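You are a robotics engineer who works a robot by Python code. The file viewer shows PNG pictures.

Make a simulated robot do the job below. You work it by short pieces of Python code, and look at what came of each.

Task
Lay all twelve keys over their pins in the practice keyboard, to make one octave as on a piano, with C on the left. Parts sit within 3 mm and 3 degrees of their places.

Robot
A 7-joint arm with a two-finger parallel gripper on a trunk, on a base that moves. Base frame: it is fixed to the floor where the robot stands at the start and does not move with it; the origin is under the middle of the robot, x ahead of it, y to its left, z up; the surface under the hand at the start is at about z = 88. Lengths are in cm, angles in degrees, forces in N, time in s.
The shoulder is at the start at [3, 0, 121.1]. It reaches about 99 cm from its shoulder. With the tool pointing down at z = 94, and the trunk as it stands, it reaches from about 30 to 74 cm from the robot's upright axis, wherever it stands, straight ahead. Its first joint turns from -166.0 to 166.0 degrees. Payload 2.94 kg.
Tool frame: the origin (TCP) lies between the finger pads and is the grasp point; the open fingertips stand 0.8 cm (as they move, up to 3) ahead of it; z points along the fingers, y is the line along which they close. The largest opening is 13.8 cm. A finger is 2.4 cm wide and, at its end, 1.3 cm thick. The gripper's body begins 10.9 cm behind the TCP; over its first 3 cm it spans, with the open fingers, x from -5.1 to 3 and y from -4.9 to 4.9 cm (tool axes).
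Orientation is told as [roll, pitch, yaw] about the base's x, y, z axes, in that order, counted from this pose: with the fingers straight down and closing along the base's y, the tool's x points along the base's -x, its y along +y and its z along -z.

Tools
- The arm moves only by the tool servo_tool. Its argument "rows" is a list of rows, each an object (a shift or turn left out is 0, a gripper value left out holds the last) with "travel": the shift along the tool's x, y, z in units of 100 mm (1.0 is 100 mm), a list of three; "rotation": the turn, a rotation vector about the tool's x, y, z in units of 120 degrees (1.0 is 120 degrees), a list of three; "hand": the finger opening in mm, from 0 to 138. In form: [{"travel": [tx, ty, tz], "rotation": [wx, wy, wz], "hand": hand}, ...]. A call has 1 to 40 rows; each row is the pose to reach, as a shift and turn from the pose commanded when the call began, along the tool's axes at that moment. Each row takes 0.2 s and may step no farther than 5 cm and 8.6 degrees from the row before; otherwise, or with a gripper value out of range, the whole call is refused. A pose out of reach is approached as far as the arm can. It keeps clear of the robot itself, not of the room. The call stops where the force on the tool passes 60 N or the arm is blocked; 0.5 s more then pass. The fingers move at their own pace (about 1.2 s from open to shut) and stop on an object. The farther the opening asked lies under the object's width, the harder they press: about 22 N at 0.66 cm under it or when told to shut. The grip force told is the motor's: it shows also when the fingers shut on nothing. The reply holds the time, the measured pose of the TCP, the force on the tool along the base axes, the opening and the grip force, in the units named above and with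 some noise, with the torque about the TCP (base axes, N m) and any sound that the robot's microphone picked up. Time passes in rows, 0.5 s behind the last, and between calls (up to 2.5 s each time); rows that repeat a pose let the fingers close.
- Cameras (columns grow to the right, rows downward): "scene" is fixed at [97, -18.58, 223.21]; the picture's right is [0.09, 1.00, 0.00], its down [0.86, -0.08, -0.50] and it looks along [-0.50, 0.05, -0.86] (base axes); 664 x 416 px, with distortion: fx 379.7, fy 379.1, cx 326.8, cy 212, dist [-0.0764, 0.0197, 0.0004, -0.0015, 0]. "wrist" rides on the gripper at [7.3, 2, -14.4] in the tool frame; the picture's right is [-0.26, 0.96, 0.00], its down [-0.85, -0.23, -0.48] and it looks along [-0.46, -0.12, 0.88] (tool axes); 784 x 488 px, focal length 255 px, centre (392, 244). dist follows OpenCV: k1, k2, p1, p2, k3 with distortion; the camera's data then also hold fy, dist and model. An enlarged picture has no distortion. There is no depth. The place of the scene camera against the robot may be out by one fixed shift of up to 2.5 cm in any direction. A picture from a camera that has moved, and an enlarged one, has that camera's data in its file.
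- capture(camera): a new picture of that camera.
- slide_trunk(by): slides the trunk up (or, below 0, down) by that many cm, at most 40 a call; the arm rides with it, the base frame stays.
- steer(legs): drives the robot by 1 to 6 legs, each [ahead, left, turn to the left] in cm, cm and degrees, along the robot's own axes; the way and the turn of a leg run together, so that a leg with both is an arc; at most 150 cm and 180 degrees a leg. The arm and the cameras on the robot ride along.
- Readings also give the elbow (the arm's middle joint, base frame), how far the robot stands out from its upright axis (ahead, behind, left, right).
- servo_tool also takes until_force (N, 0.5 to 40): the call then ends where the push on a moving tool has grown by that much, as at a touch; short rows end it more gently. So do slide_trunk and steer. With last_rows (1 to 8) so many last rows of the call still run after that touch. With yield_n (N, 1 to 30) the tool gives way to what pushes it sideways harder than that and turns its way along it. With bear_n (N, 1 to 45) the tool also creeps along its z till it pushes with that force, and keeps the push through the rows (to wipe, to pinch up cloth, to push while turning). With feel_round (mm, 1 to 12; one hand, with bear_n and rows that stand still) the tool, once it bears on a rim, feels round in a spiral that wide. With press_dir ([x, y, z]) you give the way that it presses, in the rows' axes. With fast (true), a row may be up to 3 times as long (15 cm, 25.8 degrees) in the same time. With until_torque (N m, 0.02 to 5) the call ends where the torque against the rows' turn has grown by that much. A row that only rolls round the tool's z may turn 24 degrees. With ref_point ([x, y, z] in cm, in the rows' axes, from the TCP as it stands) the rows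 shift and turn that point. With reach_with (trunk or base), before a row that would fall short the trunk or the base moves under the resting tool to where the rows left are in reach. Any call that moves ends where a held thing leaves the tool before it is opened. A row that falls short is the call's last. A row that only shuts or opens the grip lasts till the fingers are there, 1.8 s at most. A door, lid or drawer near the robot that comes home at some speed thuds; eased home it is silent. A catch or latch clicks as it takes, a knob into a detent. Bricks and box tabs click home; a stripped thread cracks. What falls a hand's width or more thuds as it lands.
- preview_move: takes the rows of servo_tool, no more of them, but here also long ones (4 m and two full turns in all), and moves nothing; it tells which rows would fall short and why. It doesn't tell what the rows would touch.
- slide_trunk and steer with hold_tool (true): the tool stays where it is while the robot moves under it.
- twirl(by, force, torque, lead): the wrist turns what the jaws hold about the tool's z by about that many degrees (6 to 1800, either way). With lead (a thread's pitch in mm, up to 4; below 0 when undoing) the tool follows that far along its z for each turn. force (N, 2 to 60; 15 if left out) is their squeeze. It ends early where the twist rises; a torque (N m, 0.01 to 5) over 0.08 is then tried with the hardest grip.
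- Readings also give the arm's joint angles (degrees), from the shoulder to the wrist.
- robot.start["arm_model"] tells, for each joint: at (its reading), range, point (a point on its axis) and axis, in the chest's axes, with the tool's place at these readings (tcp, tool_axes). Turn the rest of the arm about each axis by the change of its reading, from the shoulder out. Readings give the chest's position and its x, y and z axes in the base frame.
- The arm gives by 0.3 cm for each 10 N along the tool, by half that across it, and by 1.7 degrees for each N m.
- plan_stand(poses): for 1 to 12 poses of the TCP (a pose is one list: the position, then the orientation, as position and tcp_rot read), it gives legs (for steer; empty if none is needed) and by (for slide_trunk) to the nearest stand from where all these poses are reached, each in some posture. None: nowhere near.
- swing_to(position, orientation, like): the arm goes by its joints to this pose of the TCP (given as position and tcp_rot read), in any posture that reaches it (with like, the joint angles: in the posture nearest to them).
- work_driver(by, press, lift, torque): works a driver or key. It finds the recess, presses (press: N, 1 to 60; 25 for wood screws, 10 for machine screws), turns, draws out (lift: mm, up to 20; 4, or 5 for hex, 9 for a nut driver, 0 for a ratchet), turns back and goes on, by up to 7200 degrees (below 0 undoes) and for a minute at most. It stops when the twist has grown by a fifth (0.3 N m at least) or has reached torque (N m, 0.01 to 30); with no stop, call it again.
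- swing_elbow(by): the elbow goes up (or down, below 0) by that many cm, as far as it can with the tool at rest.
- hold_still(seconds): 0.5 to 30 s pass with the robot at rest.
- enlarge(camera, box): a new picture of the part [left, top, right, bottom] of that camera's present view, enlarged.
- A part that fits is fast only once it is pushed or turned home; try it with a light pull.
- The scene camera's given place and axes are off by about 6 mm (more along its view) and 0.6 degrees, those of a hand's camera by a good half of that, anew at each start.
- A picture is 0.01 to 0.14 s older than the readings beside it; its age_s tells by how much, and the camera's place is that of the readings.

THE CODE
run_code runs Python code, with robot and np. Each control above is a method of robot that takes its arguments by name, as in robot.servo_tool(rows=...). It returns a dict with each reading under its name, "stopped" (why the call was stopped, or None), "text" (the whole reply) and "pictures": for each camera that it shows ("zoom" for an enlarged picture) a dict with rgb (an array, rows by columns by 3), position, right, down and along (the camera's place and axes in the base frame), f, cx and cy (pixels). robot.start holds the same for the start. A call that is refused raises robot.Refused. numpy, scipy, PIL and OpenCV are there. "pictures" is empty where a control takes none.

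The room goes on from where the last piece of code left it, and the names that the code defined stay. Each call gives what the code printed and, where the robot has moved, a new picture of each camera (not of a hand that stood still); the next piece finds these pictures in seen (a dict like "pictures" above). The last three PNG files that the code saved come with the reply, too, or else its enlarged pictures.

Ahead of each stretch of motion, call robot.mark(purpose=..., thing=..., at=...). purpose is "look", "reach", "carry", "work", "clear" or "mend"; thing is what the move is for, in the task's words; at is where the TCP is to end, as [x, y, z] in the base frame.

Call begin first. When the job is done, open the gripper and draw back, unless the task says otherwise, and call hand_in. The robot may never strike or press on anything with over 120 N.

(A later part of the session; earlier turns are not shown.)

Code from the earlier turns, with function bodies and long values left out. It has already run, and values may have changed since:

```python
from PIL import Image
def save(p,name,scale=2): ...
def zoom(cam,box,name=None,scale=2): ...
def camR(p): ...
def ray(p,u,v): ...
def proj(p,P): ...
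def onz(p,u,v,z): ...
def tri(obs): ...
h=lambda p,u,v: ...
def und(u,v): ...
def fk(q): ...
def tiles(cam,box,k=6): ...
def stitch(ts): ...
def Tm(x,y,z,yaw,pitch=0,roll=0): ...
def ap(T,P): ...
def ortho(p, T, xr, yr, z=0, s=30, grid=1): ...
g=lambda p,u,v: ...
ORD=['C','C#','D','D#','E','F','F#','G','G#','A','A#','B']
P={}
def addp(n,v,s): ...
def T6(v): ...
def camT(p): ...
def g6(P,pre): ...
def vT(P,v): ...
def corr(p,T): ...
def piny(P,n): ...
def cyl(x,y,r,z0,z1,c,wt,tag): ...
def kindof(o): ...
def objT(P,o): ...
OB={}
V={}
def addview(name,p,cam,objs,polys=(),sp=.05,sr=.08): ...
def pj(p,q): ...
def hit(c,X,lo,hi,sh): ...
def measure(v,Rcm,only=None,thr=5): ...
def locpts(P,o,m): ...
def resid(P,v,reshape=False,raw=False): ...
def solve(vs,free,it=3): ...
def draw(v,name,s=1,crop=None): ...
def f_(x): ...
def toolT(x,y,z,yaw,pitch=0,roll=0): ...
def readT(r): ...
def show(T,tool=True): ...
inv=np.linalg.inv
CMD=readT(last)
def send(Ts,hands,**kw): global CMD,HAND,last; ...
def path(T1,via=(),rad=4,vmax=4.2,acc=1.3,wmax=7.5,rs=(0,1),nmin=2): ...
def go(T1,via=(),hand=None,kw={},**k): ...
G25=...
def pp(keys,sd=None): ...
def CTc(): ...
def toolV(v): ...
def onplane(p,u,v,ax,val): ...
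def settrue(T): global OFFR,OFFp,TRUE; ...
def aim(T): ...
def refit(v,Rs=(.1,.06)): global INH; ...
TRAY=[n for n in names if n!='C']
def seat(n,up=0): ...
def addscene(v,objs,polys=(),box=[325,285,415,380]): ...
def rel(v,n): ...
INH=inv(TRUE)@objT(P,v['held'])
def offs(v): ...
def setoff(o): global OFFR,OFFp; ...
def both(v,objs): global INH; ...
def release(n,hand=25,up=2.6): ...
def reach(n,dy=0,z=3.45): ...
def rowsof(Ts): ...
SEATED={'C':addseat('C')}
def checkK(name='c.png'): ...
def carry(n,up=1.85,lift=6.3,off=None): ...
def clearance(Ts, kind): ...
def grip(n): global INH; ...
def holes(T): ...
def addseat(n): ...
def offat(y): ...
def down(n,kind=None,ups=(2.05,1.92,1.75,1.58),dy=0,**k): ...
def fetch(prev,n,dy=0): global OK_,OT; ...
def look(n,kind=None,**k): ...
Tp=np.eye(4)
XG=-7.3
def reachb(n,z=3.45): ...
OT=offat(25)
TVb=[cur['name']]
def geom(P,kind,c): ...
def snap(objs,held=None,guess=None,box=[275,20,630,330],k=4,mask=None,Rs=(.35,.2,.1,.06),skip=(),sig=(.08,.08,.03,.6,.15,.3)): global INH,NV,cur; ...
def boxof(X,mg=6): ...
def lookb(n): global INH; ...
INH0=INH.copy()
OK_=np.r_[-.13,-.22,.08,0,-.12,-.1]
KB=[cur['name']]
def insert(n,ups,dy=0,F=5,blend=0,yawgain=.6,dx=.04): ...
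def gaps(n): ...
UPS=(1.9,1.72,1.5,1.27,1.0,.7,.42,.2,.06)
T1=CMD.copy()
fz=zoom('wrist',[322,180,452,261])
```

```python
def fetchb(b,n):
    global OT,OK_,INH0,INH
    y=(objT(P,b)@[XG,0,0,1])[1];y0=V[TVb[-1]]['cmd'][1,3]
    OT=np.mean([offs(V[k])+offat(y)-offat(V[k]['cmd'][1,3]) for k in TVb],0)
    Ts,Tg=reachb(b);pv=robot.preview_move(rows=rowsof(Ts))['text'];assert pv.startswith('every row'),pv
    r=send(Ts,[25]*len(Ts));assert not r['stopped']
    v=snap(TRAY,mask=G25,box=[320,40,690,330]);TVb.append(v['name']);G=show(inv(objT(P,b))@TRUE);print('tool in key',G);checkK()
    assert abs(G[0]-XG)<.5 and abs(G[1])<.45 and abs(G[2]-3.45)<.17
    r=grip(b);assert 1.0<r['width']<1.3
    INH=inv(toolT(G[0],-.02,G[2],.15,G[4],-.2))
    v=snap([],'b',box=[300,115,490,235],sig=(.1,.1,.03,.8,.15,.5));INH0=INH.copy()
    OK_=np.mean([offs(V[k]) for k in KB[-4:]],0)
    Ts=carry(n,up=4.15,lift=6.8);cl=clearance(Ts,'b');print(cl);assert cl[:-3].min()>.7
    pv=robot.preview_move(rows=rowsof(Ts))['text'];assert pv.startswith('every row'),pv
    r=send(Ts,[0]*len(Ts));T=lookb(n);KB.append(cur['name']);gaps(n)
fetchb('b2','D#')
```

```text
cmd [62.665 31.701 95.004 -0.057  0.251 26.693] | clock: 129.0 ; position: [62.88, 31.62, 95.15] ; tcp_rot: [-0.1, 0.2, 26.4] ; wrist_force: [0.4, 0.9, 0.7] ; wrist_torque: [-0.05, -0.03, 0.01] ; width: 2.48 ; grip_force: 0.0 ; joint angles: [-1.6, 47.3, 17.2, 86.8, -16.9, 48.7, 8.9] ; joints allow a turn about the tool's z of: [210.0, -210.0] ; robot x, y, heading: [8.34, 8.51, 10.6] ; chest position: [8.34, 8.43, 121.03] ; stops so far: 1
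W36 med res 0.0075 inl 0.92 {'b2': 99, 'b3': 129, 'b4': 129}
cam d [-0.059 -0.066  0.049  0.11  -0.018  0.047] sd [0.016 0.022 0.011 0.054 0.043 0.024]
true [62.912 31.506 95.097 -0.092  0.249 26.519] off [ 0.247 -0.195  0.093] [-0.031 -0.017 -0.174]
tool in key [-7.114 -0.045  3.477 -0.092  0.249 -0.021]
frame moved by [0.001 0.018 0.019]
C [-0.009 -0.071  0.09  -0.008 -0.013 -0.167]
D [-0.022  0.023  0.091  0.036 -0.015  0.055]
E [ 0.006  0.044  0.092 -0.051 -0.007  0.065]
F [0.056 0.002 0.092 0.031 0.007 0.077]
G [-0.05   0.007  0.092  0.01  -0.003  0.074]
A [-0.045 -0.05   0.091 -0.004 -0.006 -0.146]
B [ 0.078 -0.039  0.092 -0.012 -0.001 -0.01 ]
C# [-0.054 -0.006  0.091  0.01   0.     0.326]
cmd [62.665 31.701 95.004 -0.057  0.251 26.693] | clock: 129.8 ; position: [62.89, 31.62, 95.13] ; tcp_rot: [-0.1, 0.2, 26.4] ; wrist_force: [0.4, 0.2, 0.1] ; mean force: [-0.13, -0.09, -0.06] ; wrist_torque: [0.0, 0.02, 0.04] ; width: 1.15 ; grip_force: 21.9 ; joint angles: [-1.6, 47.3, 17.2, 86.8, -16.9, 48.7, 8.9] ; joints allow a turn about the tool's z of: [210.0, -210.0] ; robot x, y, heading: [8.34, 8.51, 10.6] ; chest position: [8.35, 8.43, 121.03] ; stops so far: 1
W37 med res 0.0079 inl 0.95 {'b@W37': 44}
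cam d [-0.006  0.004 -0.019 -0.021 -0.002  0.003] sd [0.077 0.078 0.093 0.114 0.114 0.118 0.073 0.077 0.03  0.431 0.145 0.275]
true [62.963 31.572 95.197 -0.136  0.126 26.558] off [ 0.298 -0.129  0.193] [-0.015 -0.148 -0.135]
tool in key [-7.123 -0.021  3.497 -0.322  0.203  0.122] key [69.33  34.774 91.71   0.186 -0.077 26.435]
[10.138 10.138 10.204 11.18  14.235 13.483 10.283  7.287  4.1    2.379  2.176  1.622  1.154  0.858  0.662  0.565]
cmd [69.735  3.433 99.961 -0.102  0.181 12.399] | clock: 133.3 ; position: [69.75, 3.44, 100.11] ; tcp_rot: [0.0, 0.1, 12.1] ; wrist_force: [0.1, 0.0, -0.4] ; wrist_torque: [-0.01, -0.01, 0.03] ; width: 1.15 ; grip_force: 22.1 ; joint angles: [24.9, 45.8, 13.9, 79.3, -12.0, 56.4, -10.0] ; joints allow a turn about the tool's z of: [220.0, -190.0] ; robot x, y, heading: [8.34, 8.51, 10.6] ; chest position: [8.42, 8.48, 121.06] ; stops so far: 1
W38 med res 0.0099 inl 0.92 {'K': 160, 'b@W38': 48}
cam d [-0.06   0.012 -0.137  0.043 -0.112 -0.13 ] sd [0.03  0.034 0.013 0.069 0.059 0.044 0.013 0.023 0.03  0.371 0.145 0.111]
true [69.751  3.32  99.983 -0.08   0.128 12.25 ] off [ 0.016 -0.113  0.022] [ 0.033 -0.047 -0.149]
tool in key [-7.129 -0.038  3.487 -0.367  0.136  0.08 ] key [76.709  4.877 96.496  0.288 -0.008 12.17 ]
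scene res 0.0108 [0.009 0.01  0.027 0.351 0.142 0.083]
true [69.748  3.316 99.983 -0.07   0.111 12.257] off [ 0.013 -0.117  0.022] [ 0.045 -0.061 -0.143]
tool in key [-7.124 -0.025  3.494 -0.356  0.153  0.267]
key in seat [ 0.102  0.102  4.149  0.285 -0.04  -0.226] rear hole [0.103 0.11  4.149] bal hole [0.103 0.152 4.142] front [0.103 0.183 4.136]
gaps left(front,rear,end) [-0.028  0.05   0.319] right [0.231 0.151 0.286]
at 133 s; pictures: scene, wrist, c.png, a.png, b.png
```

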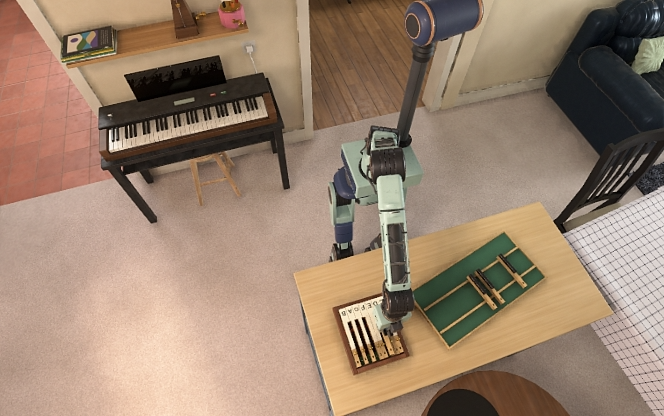

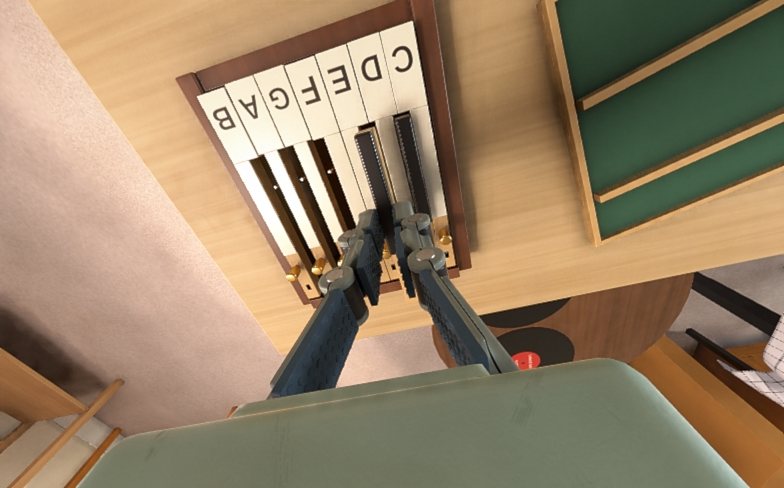

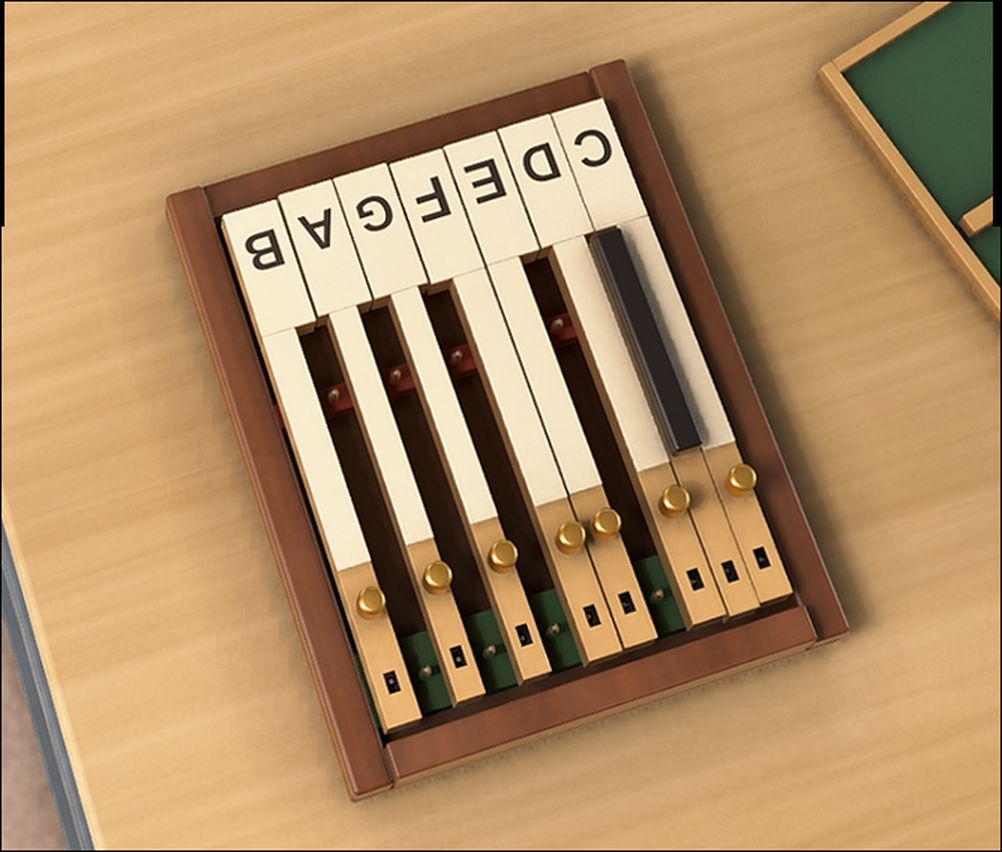

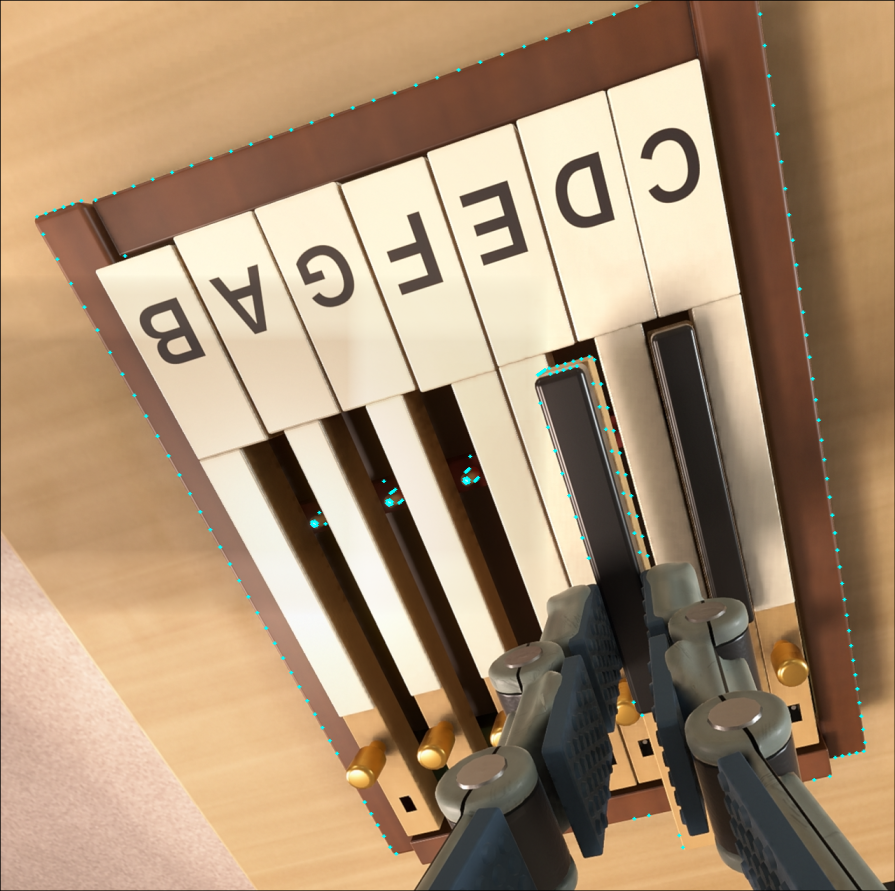

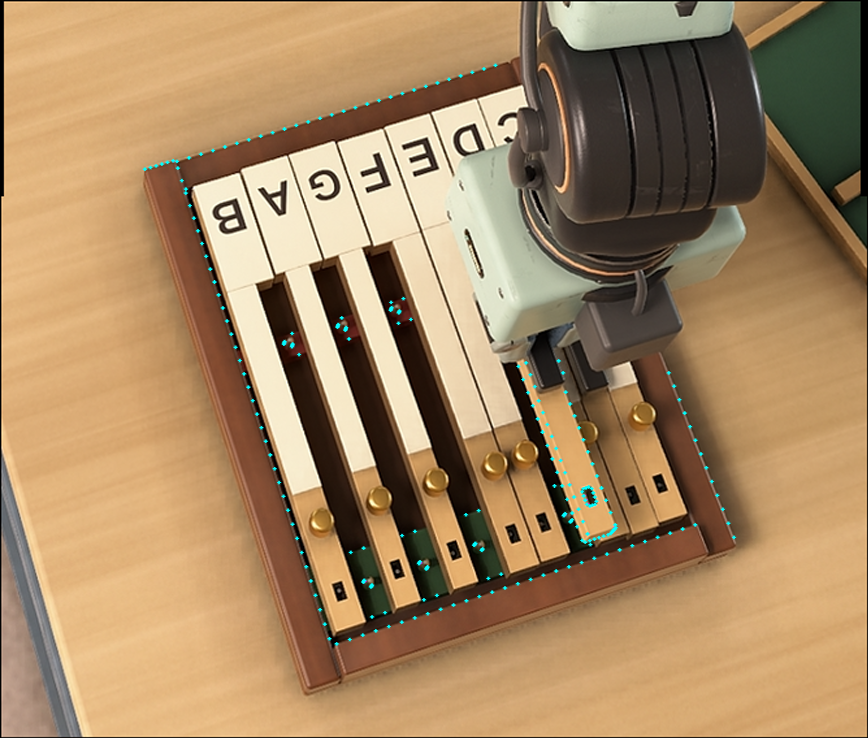

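```python
def downb(n,dy,blend=.3):
    r=insert(n,(3.9,3.55,3.1,2.65,2.3,2.08,2.0),dy=dy,dx=0,blend=blend);T=lookb(n);KB.append(cur['name']);g=gaps(n);e=holes(T)
    if r['stopped'] or g.min()<.02 or np.abs(e[:,1]).max()>.11 or np.abs(e[:,0]).max()>.15: print('NOT GOING ON');return
    r=insert(n,UPS,dy=dy,dx=0);T=lookb(n);gaps(n)
downb('D#',.02)
```

```text
cmd [69.673  3.323 97.814 -0.101  0.181 12.535] | clock: 135.1 ; position: [69.55, 3.2, 97.9] ; tcp_rot: [0.0, 0.1, 12.2] ; wrist_force: [-0.3, -0.2, 0.5] ; wrist_torque: [0.0, -0.01, 0.01] ; width: 1.15 ; grip_force: 22.2 ; joint angles: [24.8, 47.4, 13.5, 80.2, -12.3, 53.9, -9.9] ; joints allow a turn about the tool's z of: [220.0, -190.0] ; robot x, y, heading: [8.34, 8.51, 10.6] ; chest position: [8.41, 8.47, 121.06] ; stops so far: 1
W39 med res 0.0096 inl 0.96 {'K': 150, 'b@W39': 49}
cam d [ 0.044 -0.019  0.065  0.072 -0.092 -0.07 ] sd [0.027 0.03  0.012 0.066 0.057 0.044 0.012 0.019 0.03  0.366 0.145 0.097]
true [69.574  3.144 97.906 -0.122  0.103 12.266] off [-0.1   -0.179  0.092] [-0.003 -0.081 -0.27 ]
tool in key [-7.126 -0.026  3.487 -0.343  0.139  0.268] key [76.537  4.665 94.424  0.221 -0.036 11.997]
scene res 0.0104 [0.008 0.009 0.025 0.349 0.143 0.075]
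true [69.576  3.139 97.907 -0.1    0.105 12.259] off [-0.098 -0.184  0.093] [ 0.018 -0.074 -0.276]
tool in key [-7.121 -0.018  3.499 -0.404  0.17   0.298]
key in seat [-0.105 -0.044  2.071  0.304 -0.063 -0.255] rear hole [-0.103 -0.036  2.071] bal hole [-0.103  0.012  2.06 ] front [-0.103  0.046  2.051]
gaps left(front,rear,end) [0.112 0.197 0.112] right [0.094 0.007 0.079]
NOT GOING ON
at 135 s; pictures: scene, wrist, a.png, b.png
```

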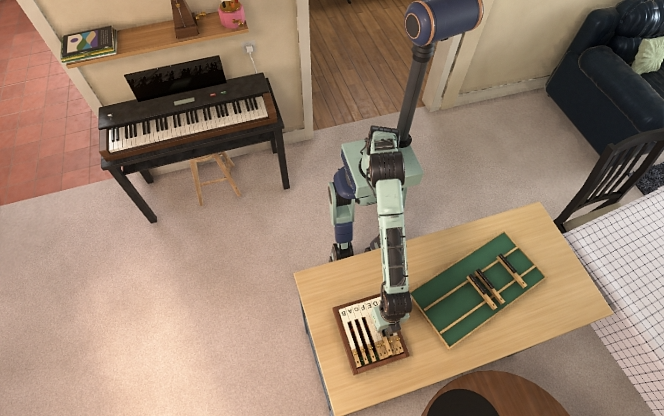

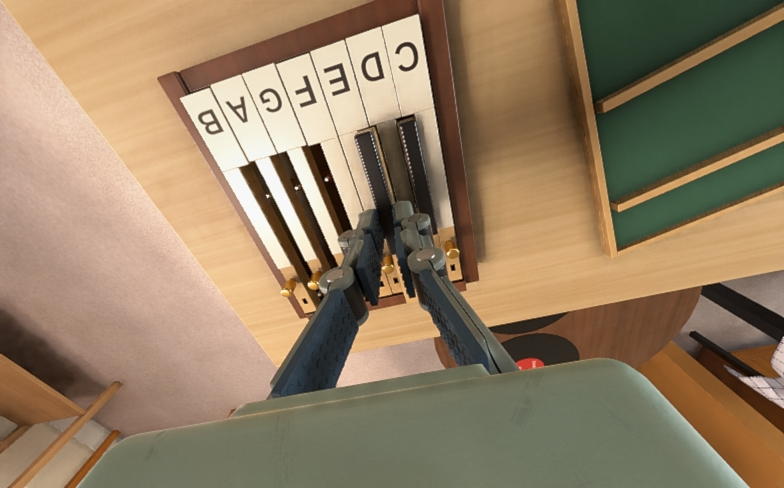

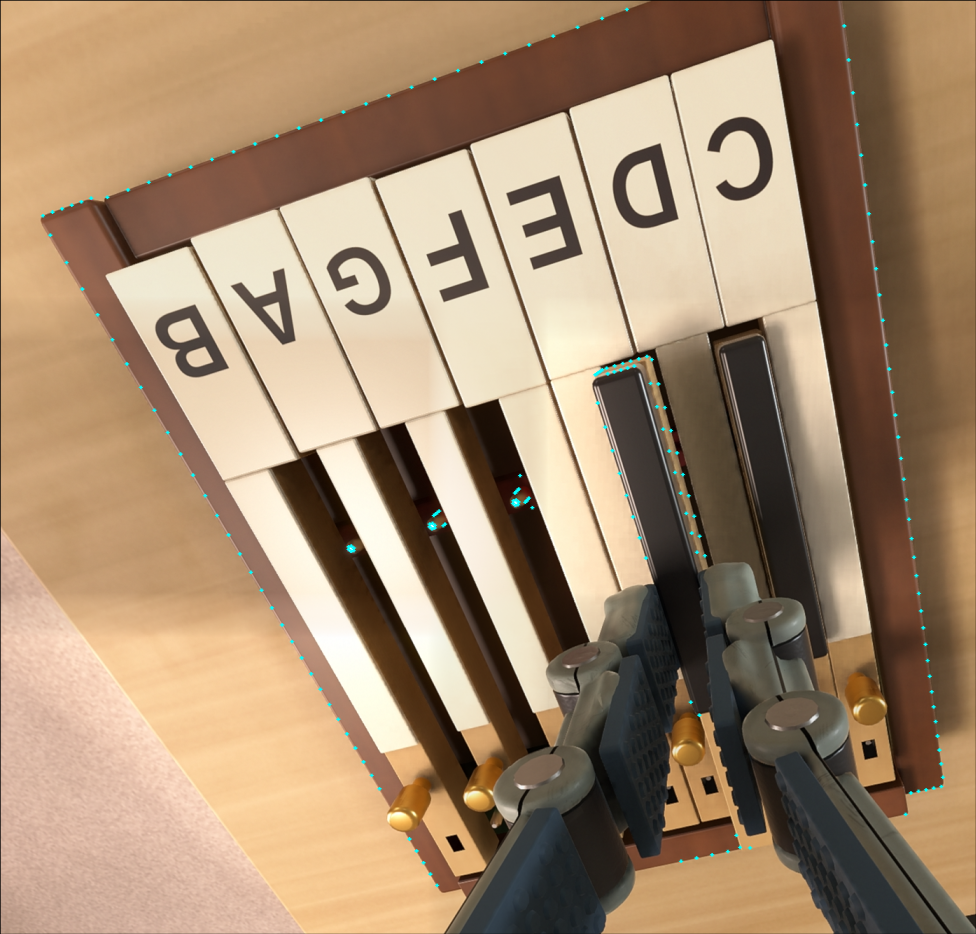

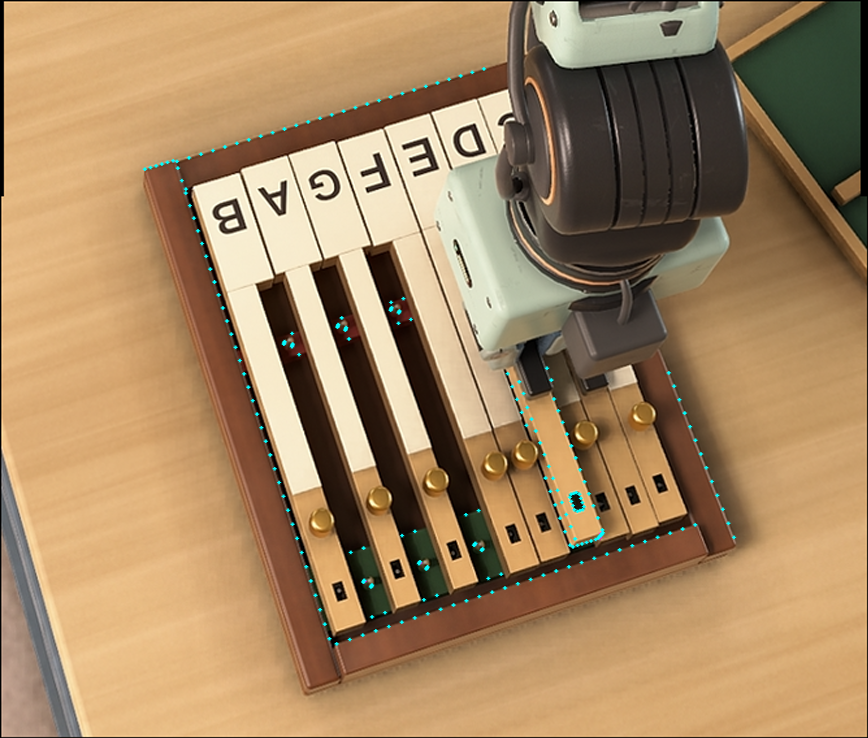

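```python
r=insert('D#',(1.95,1.8,1.62,1.42,1.2,.95,.68,.42,.2,.06),dy=.03,dx=-.02,yawgain=.5);T=lookb('D#');gaps('D#')
```

```text
cmd [69.747  3.377 95.809 -0.101  0.181 12.663] | clock: 137.3 ; position: [69.79, 3.3, 95.91] ; tcp_rot: [0.0, 0.0, 12.7] ; wrist_force: [-0.7, -0.3, -0.1] ; wrist_torque: [0.0, 0.04, -0.01] ; width: 1.15 ; grip_force: 21.5 ; joint angles: [24.5, 49.3, 13.1, 80.1, -12.7, 52.1, -10.1] ; joints allow a turn about the tool's z of: [220.0, -190.0] ; robot x, y, heading: [8.35, 8.51, 10.6] ; chest position: [8.42, 8.47, 121.06] ; stops so far: 1
W40 med res 0.0066 inl 0.99 {'K': 144, 'b@W40': 34}
cam d [ 0.067  0.019 -0.153  0.066 -0.117 -0.068] sd [0.024 0.026 0.01  0.058 0.056 0.043 0.011 0.018 0.025 0.535 0.145 0.106]
true [69.719  3.183 95.911 -0.093  0.134 12.788] off [-0.028 -0.194  0.102] [ 0.019 -0.044  0.125]
tool in key [-7.125 -0.028  3.479 -0.137  0.181  0.237] key [76.67   4.762 92.438  0.045 -0.047 12.55 ]
scene res 0.0095 [0.008 0.009 0.023 0.533 0.143 0.086]
true [69.719  3.181 95.912 -0.085  0.135 12.786] off [-0.027 -0.195  0.102] [ 0.026 -0.042  0.123]
tool in key [-7.124 -0.027  3.486 -0.096  0.197  0.25 ]
key in seat [ 0.046  0.03   0.089  0.011 -0.063  0.321] rear hole [0.048 0.03  0.089] bal hole [ 0.048 -0.03   0.077] front [ 0.048 -0.073  0.068]
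gaps left(front,rear,end) [0.181 0.118 0.256] right [0.029 0.09  0.236]
at 137 s; pictures: scene, wrist, a.png, b.png
```

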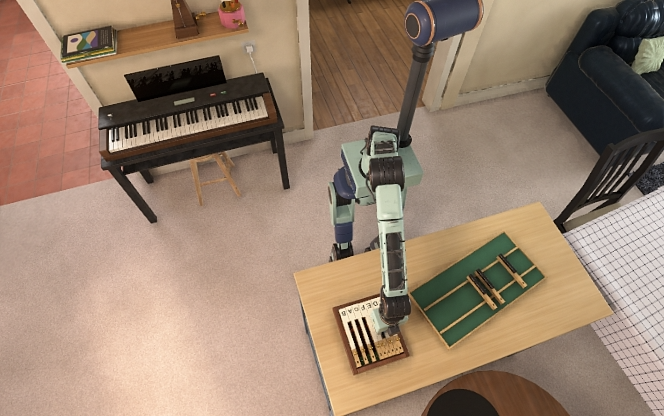

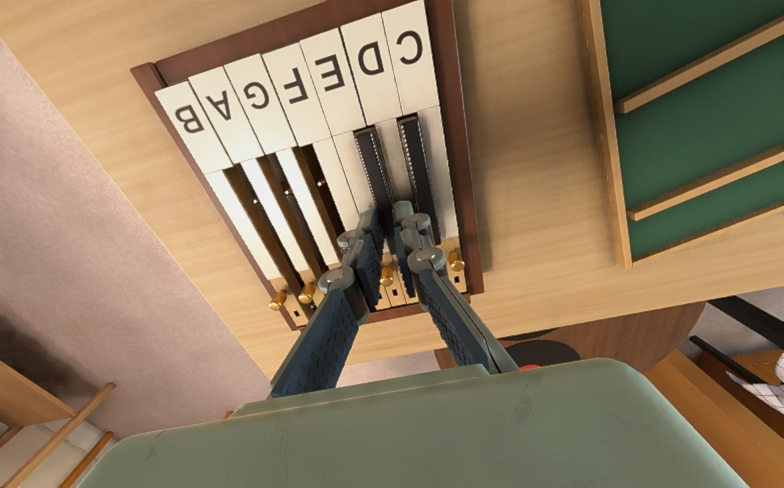

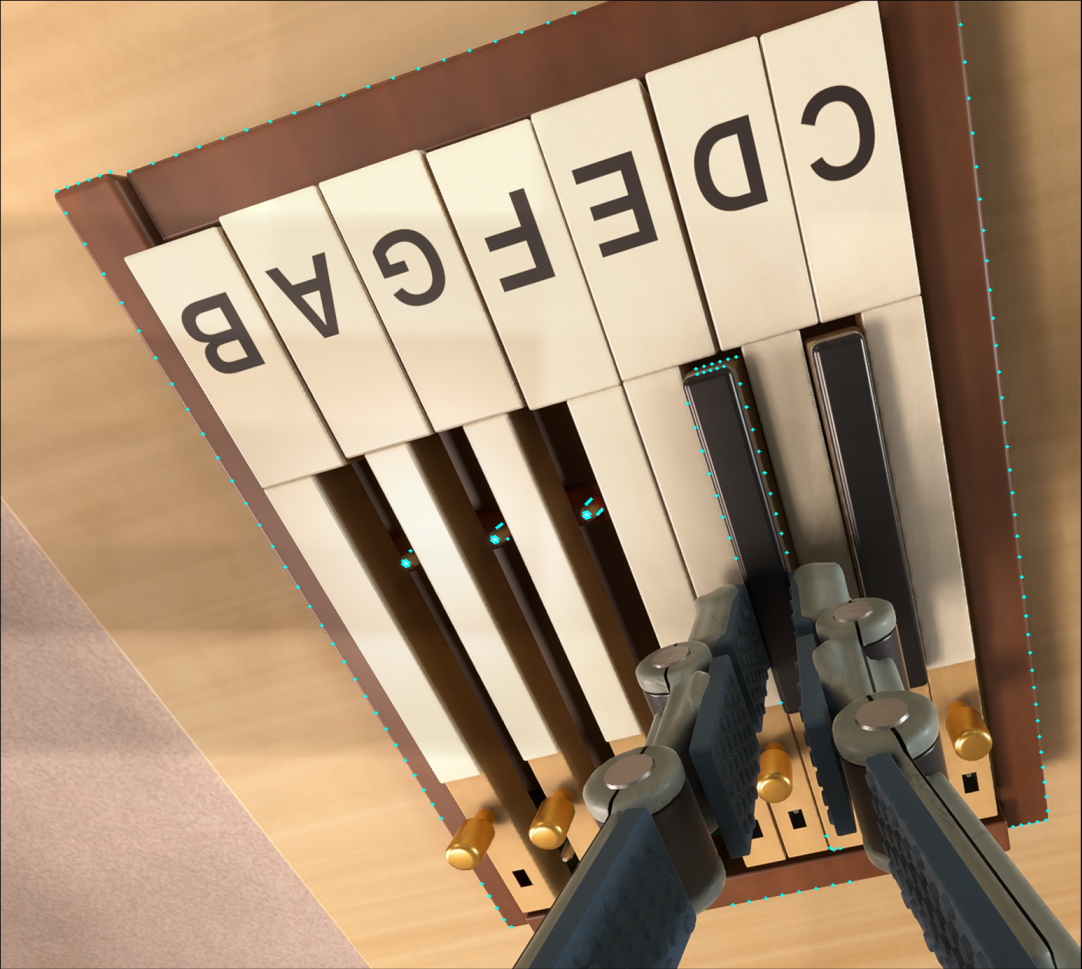

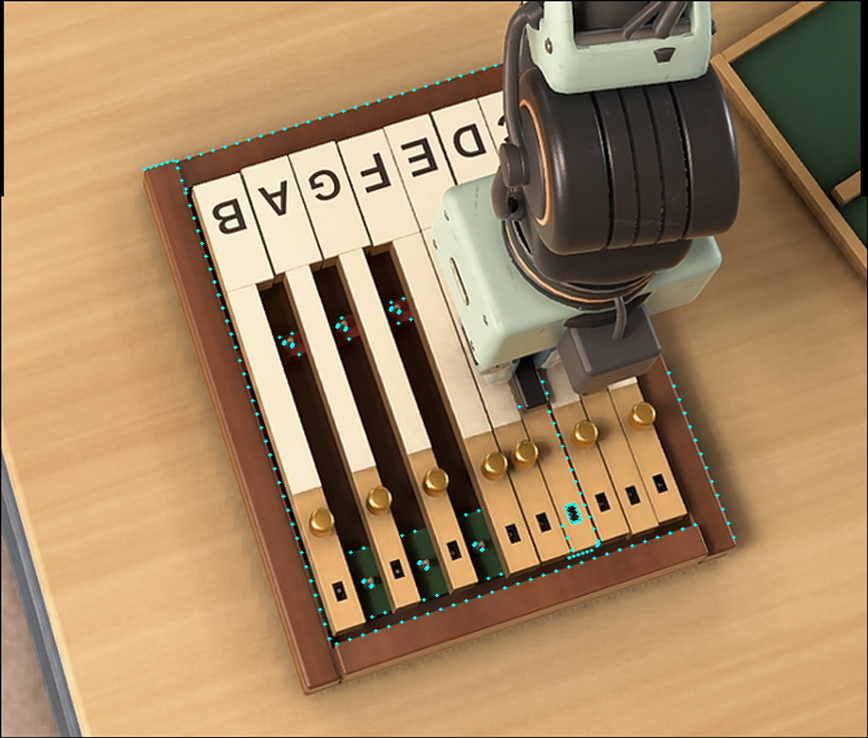

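```python
def seatfrom(n,v):
    o=addseat(n);e=show(inv(OB[o])@objT(P,v['held']),False);P[o+'.0'],P[o+'.1'],P[o+'.5']=e[0],e[1],e[5];SEATED[n]=o
def releaseb(n,dy=0,hand=15.0):
    T0=CMD@Tm(0,dy,0,0);T1=T0.copy();T1[2,3]+=2.4
    robot.mark(purpose='clear',thing=n+' key',at=T1[:3,3].tolist())
    Ts=[T0]
    for u in (0,.2,.65,1.3,1.9,2.25,2.4):
        T=T0.copy();T[2,3]+=u;Ts.append(T)
    if dy==0: Ts=Ts[1:]
    r=send(Ts,[hand]*len(Ts));seatfrom(n,cur)
seatfrom('C#',V['W35'])
releaseb('D#')
fetchb('b3','F#')
```

```text
cmd [69.747  3.377 98.209 -0.101  0.181 12.663] | clock: 139.4 ; position: [69.79, 3.07, 98.3] ; tcp_rot: [0.0, -0.1, 12.7] ; wrist_force: [0.8, -0.1, -0.4] ; wrist_torque: [-0.02, 0.01, 0.02] ; width: 1.48 ; grip_force: 0.0 ; joint angles: [24.8, 47.4, 13.5, 79.6, -12.2, 54.5, -10.6] ; joints allow a turn about the tool's z of: [220.0, -190.0] ; robot x, y, heading: [8.34, 8.51, 10.6] ; chest position: [8.41, 8.46, 121.06] ; stops so far: 1
cmd [57.275 42.119 95.005 -0.011  0.126 26.715] | clock: 143.4 ; position: [57.43, 41.99, 95.08] ; tcp_rot: [-0.2, 0.4, 26.4] ; wrist_force: [-0.3, -0.6, 0.3] ; wrist_torque: [0.02, 0.0, 0.01] ; width: 2.48 ; grip_force: 0.0 ; joint angles: [-14.0, 47.8, 16.7, 85.6, -16.4, 49.3, 20.5] ; joints allow a turn about the tool's z of: [200.0, -220.0] ; robot x, y, heading: [8.34, 8.51, 10.6] ; chest position: [8.41, 8.47, 121.01] ; stops so far: 1
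W41 med res 0.0077 inl 0.82 {'b3': 101, 'b4': 56, 'b5': 129}
cam d [-0.116  0.029 -0.013  0.074 -0.004  0.023] sd [0.017 0.023 0.011 0.057 0.044 0.025]
true [57.515 41.912 95.112 -0.212  0.317 26.489] off [ 0.24  -0.207  0.107] [-0.265  0.081 -0.225]
tool in key [-7.292 -0.002  3.492 -0.212  0.317 -0.062]
frame moved by [0.001 0.017 0.02 ]
C [-0.008 -0.07   0.09  -0.007 -0.015 -0.167]
D [-0.021  0.023  0.091 -0.035 -0.013  0.119]
E [ 0.008  0.044  0.092 -0.036 -0.005  0.289]
F [0.056 0.004 0.092 0.049 0.006 0.137]
G [-0.049  0.008  0.092  0.011 -0.003  0.079]
A [-0.044 -0.049  0.091 -0.002 -0.005 -0.144]
B [ 0.078 -0.038  0.092 -0.011 -0.001 -0.011]
C# [ 0.099 -0.003  0.09   0.001 -0.005  0.361]
D# [ 0.049  0.009  0.09   0.04  -0.009  0.643]
cmd [57.275 42.119 95.005 -0.011  0.126 26.715] | clock: 144.2 ; position: [57.41, 42.0, 95.08] ; tcp_rot: [0.1, 0.1, 26.4] ; wrist_force: [-0.1, -0.5, -0.2] ; mean force: [-0.14, 0.03, 0.27] ; wrist_torque: [0.02, -0.01, -0.02] ; width: 1.14 ; grip_force: 22.1 ; joint angles: [-13.8, 47.7, 16.8, 85.9, -16.3, 48.9, 20.3] ; joints allow a turn about the tool's z of: [200.0, -220.0] ; robot x, y, heading: [8.34, 8.51, 10.6] ; chest position: [8.41, 8.46, 121.01] ; stops so far: 1
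W42 med res 0.0087 inl 0.93 {'b@W42': 43}
cam d [ 0.008  0.028 -0.029  0.008  0.012  0.007] sd [0.078 0.078 0.093 0.114 0.114 0.118 0.073 0.078 0.03  0.442 0.146 0.291]
true [57.457 41.943 95.096  0.047  0.084 26.468] off [ 0.181 -0.176  0.091] [ 0.071 -0.012 -0.247]
tool in key [-7.266 -0.044  3.537  0.512  0.356  0.108] key [63.975 45.191 91.593 -0.464 -0.273 26.363]
[ 2.343  2.343  2.408  3.829  6.853  9.8   12.916 16.124 15.209 12.052  9.008  6.169  3.183  2.344  2.336  2.123  1.582  1.138  0.842  0.648  0.553]
cmd [70.483 -0.788 99.988  0.614  0.382 12.459] | clock: 148.7 ; position: [70.62, -1.02, 100.04] ; tcp_rot: [0.6, 0.1, 12.4] ; wrist_force: [-0.4, 0.3, -0.3] ; wrist_torque: [0.02, -0.02, 0.03] ; width: 1.14 ; grip_force: 21.9 ; joint angles: [28.5, 47.9, 13.5, 75.1, -11.1, 58.6, -15.3] ; joints allow a turn about the tool's z of: [220.0, -180.0] ; robot x, y, heading: [8.34, 8.51, 10.6] ; chest position: [8.34, 8.55, 120.98] ; stops so far: 1
W43 med res 0.0106 inl 0.95 {'K': 153, 'b@W43': 49}
cam d [-0.025 -0.001 -0.029  0.076  0.032 -0.024] sd [0.035 0.032 0.013 0.071 0.068 0.047 0.013 0.024 0.03  0.373 0.147 0.117]
true [70.46  -0.995 99.995  0.623  0.152 12.412] off [-0.023 -0.207  0.007] [ 0.059 -0.223 -0.047]
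tool in key [-7.281 -0.06   3.529  0.664  0.302  0.242] key [77.574  0.599 96.485 -0.04  -0.151 12.171]
scene res 0.0112 [0.008 0.009 0.027 0.354 0.145 0.084]
true [70.465 -1.009 99.994  0.679  0.156 12.397] off [-0.018 -0.221  0.006] [ 0.112 -0.206 -0.062]
tool in key [-7.283 -0.057  3.543  0.735  0.319  0.308]
key in seat [ 0.055 -0.036  4.127 -0.056 -0.163 -0.127] rear hole [ 0.059 -0.038  4.127] bal hole [ 0.059 -0.014  4.097] front [0.059 0.003 4.074]
gaps left(front,rear,end) [0.103 0.176 0.193] right [0.099 0.041 0.298]
at 149 s; pictures: scene, wrist, c.png, a.png, b.png
```

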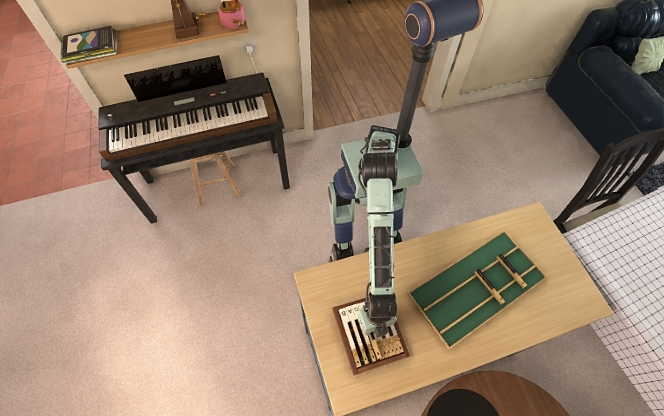

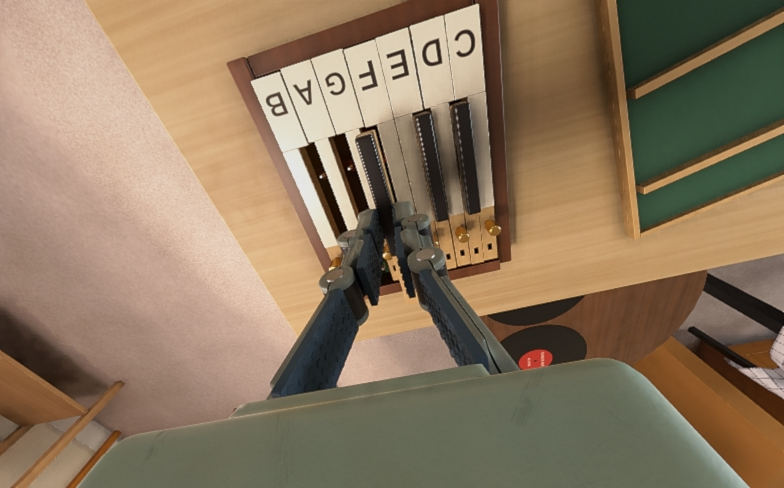

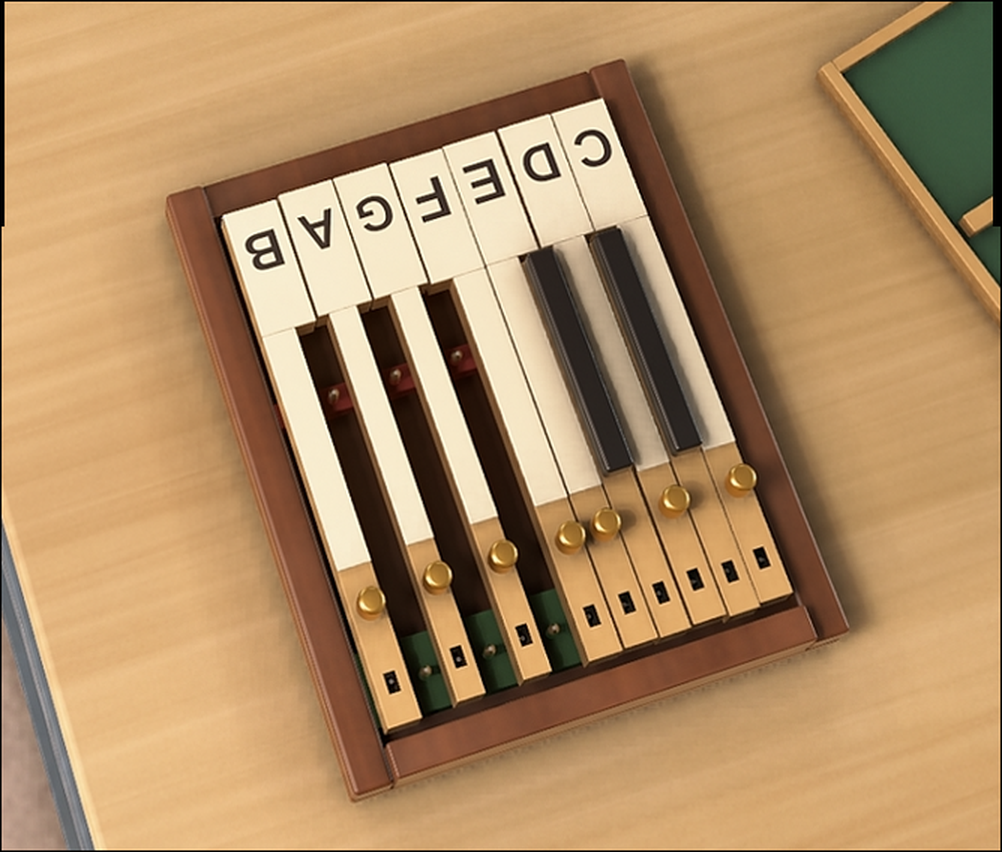

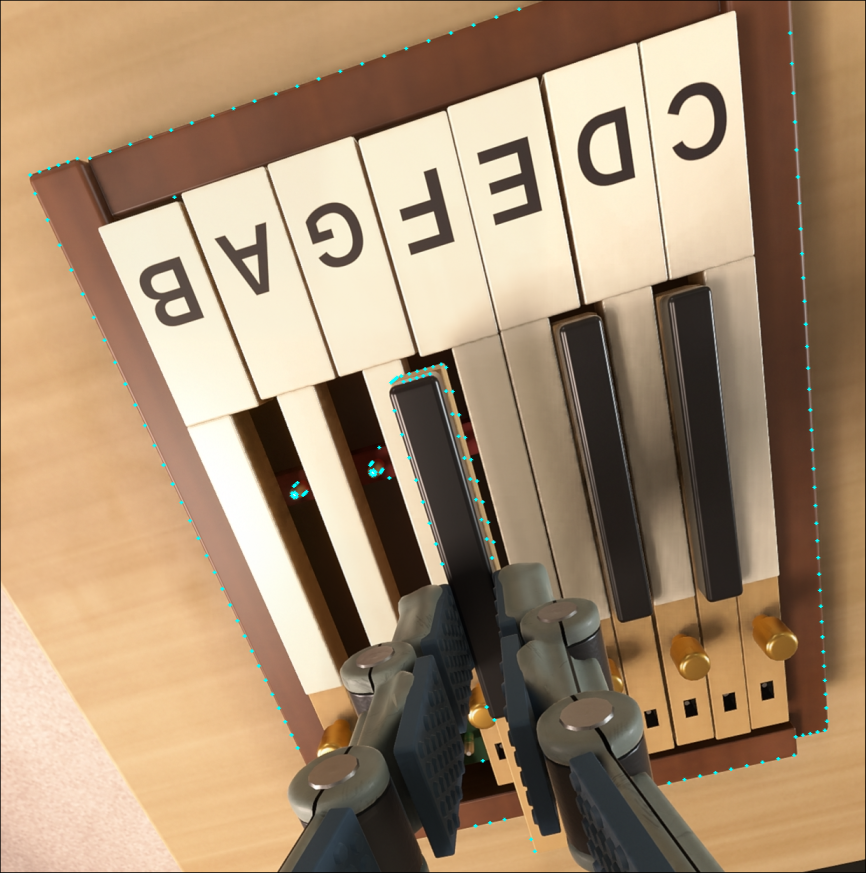

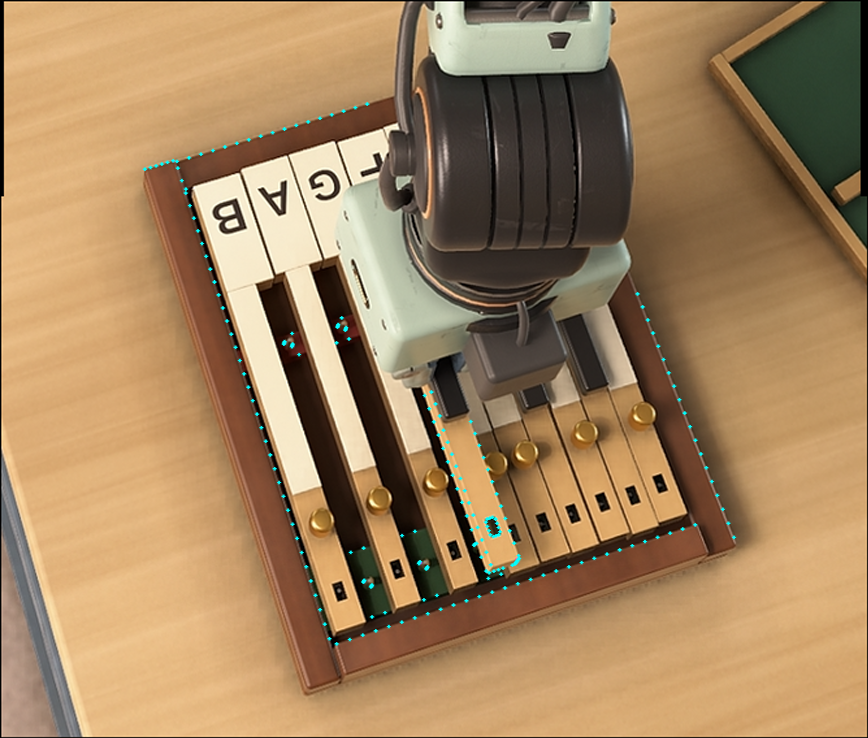

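```python
def downb(n,dy,blend=.3,dx=.03):
    r=insert(n,(3.9,3.55,3.1,2.65,2.3,2.08,2.0),dy=dy,dx=dx,blend=blend);T=lookb(n);KB.append(cur['name']);g=gaps(n);e=holes(T)
    if r['stopped'] or g.min()<.02 or np.abs(e[:,1]).max()>.11 or np.abs(e[:,0]).max()>.15: print('NOT GOING ON');return
    r=insert(n,UPS,dy=dy,dx=dx);T=lookb(n);gaps(n)
downb('F#',.015)
```

```text
cmd [70.454 -0.761 97.869  0.614  0.382 12.459] | clock: 150.5 ; position: [70.44, -0.87, 98.0] ; tcp_rot: [0.6, 0.1, 12.4] ; wrist_force: [0.3, 0.1, -0.6] ; wrist_torque: [-0.04, -0.02, -0.03] ; width: 1.14 ; grip_force: 22.4 ; joint angles: [28.3, 49.5, 13.1, 75.8, -11.3, 56.3, -15.0] ; joints allow a turn about the tool's z of: [220.0, -180.0] ; robot x, y, heading: [8.34, 8.51, 10.6] ; chest position: [8.34, 8.55, 120.98] ; stops so far: 1
W44 med res 0.0087 inl 0.94 {'K': 146, 'b@W44': 49}
cam d [-0.028 -0.061 -0.184  0.118 -0.011  0.011] sd [0.032 0.028 0.011 0.065 0.065 0.045 0.011 0.02  0.029 0.371 0.147 0.099]
true [70.423 -0.908 97.928  0.701  0.179 12.397] off [-0.031 -0.147  0.059] [ 0.128 -0.179 -0.063]
tool in key [-7.267 -0.059  3.53   0.685  0.329  0.257] key [77.524  0.682 94.416  0.017 -0.15  12.139]
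scene res 0.0107 [0.008 0.009 0.025 0.353 0.145 0.075]
true [70.427 -0.913 97.928  0.724  0.184 12.387] off [-0.027 -0.153  0.059] [ 0.15  -0.169 -0.073]
tool in key [-7.28  -0.06   3.539  0.746  0.316  0.277]
key in seat [ 0.032  0.072  2.061 -0.021 -0.133 -0.106] rear hole [0.036 0.072 2.061] bal hole [0.036 0.091 2.036] front [0.036 0.106 2.018]
gaps left(front,rear,end) [0.    0.068 0.17 ] right [0.203 0.15  0.275]
NOT GOING ON
at 151 s; pictures: scene, wrist, a.png, b.png
```

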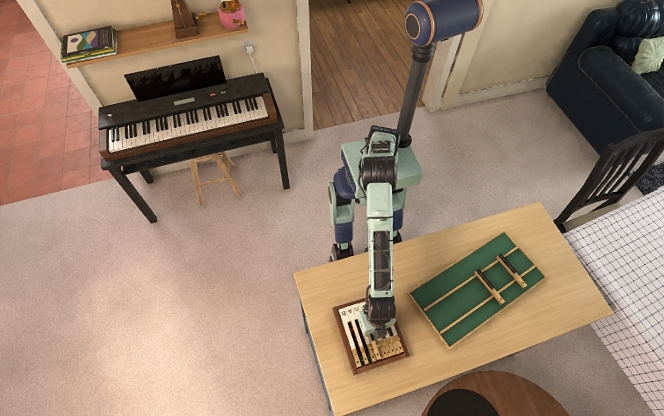

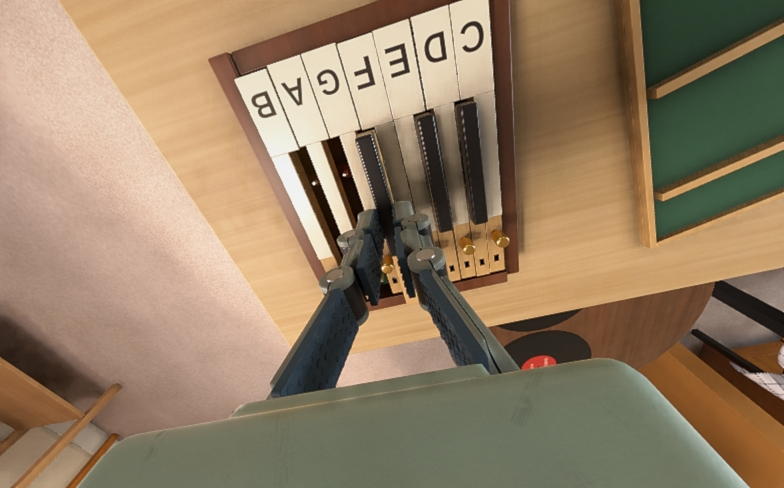

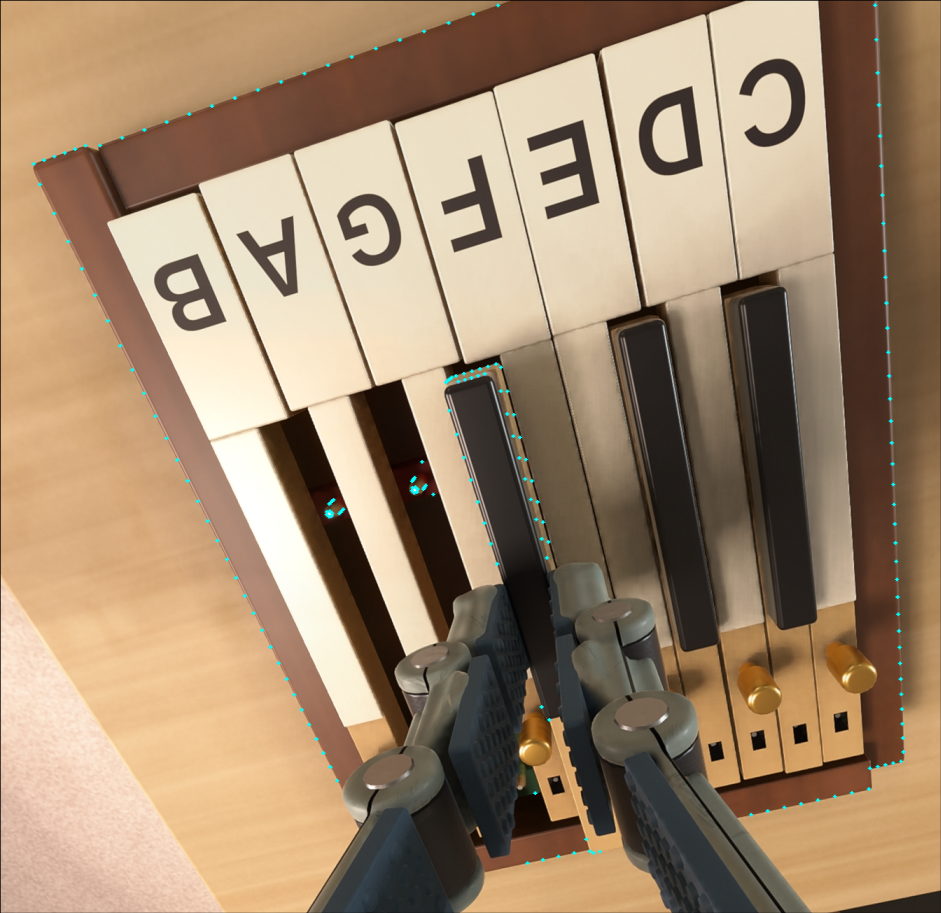

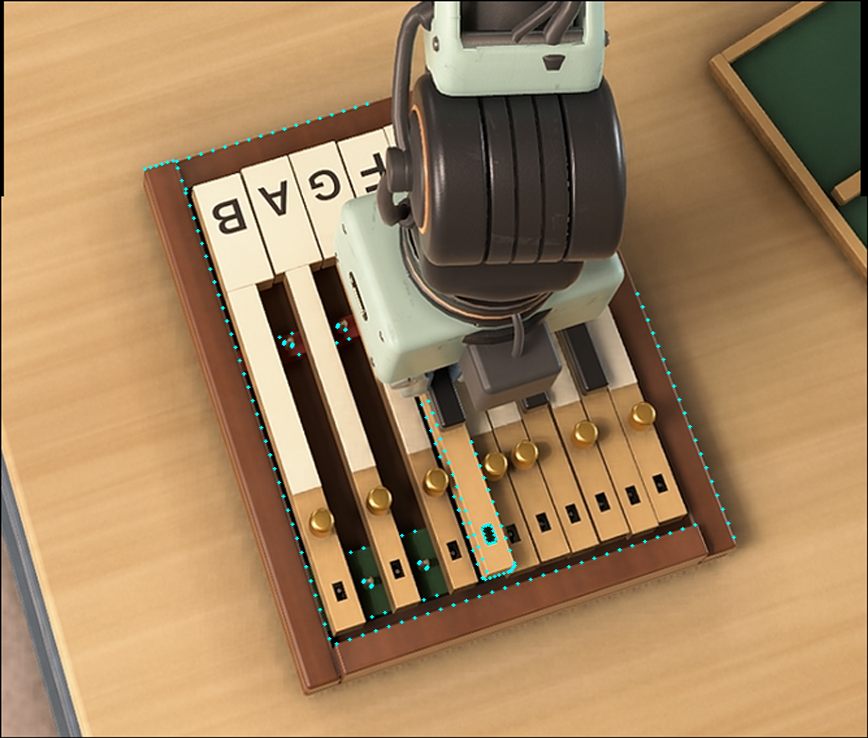

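```python
UPS2=(1.97,1.86,1.68,1.45,1.2,.95,.68,.42,.2,.06)
r=insert('F#',UPS2,dy=.01,dx=.03);T=lookb('F#');gaps('F#')
```

```text
cmd [70.463 -0.833 95.882  0.614  0.382 12.459] | clock: 153.0 ; position: [70.41, -0.96, 95.92] ; tcp_rot: [0.6, 0.0, 12.4] ; wrist_force: [0.3, 0.0, 0.1] ; wrist_torque: [0.04, -0.04, -0.01] ; width: 1.14 ; grip_force: 22.0 ; joint angles: [28.1, 51.2, 12.8, 76.1, -11.6, 54.2, -15.0] ; joints allow a turn about the tool's z of: [220.0, -180.0] ; robot x, y, heading: [8.34, 8.51, 10.6] ; chest position: [8.32, 8.55, 120.98] ; stops so far: 1
W45 med res 0.0076 inl 0.93 {'K': 138, 'b@W45': 40}
cam d [-0.057  0.064 -0.115  0.074  0.034  0.03 ] sd [0.028 0.024 0.008 0.058 0.062 0.043 0.012 0.018 0.023 0.509 0.147 0.104]
true [70.433 -0.999 95.935  0.619  0.118 12.399] off [-0.03  -0.166  0.053] [ 0.062 -0.256 -0.06 ]
tool in key [-7.29  -0.055  3.528  0.69   0.317  0.225] key [77.561  0.59  92.433 -0.07  -0.2   12.175]
scene res 0.0098 [0.008 0.01  0.021 0.512 0.145 0.093]
true [70.435 -1.002 95.936  0.629  0.121 12.398] off [-0.029 -0.169  0.053] [ 0.071 -0.251 -0.061]
tool in key [-7.294 -0.058  3.535  0.824  0.328  0.273]
key in seat [ 0.04  -0.026  0.082 -0.194 -0.209 -0.089] rear hole [ 0.045 -0.032  0.082] bal hole [ 0.045 -0.015  0.043] front [ 0.046 -0.003  0.014]
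gaps left(front,rear,end) [0.109 0.172 0.179] right [0.095 0.047 0.284]
at 153 s; pictures: scene, wrist, a.png, b.png
```

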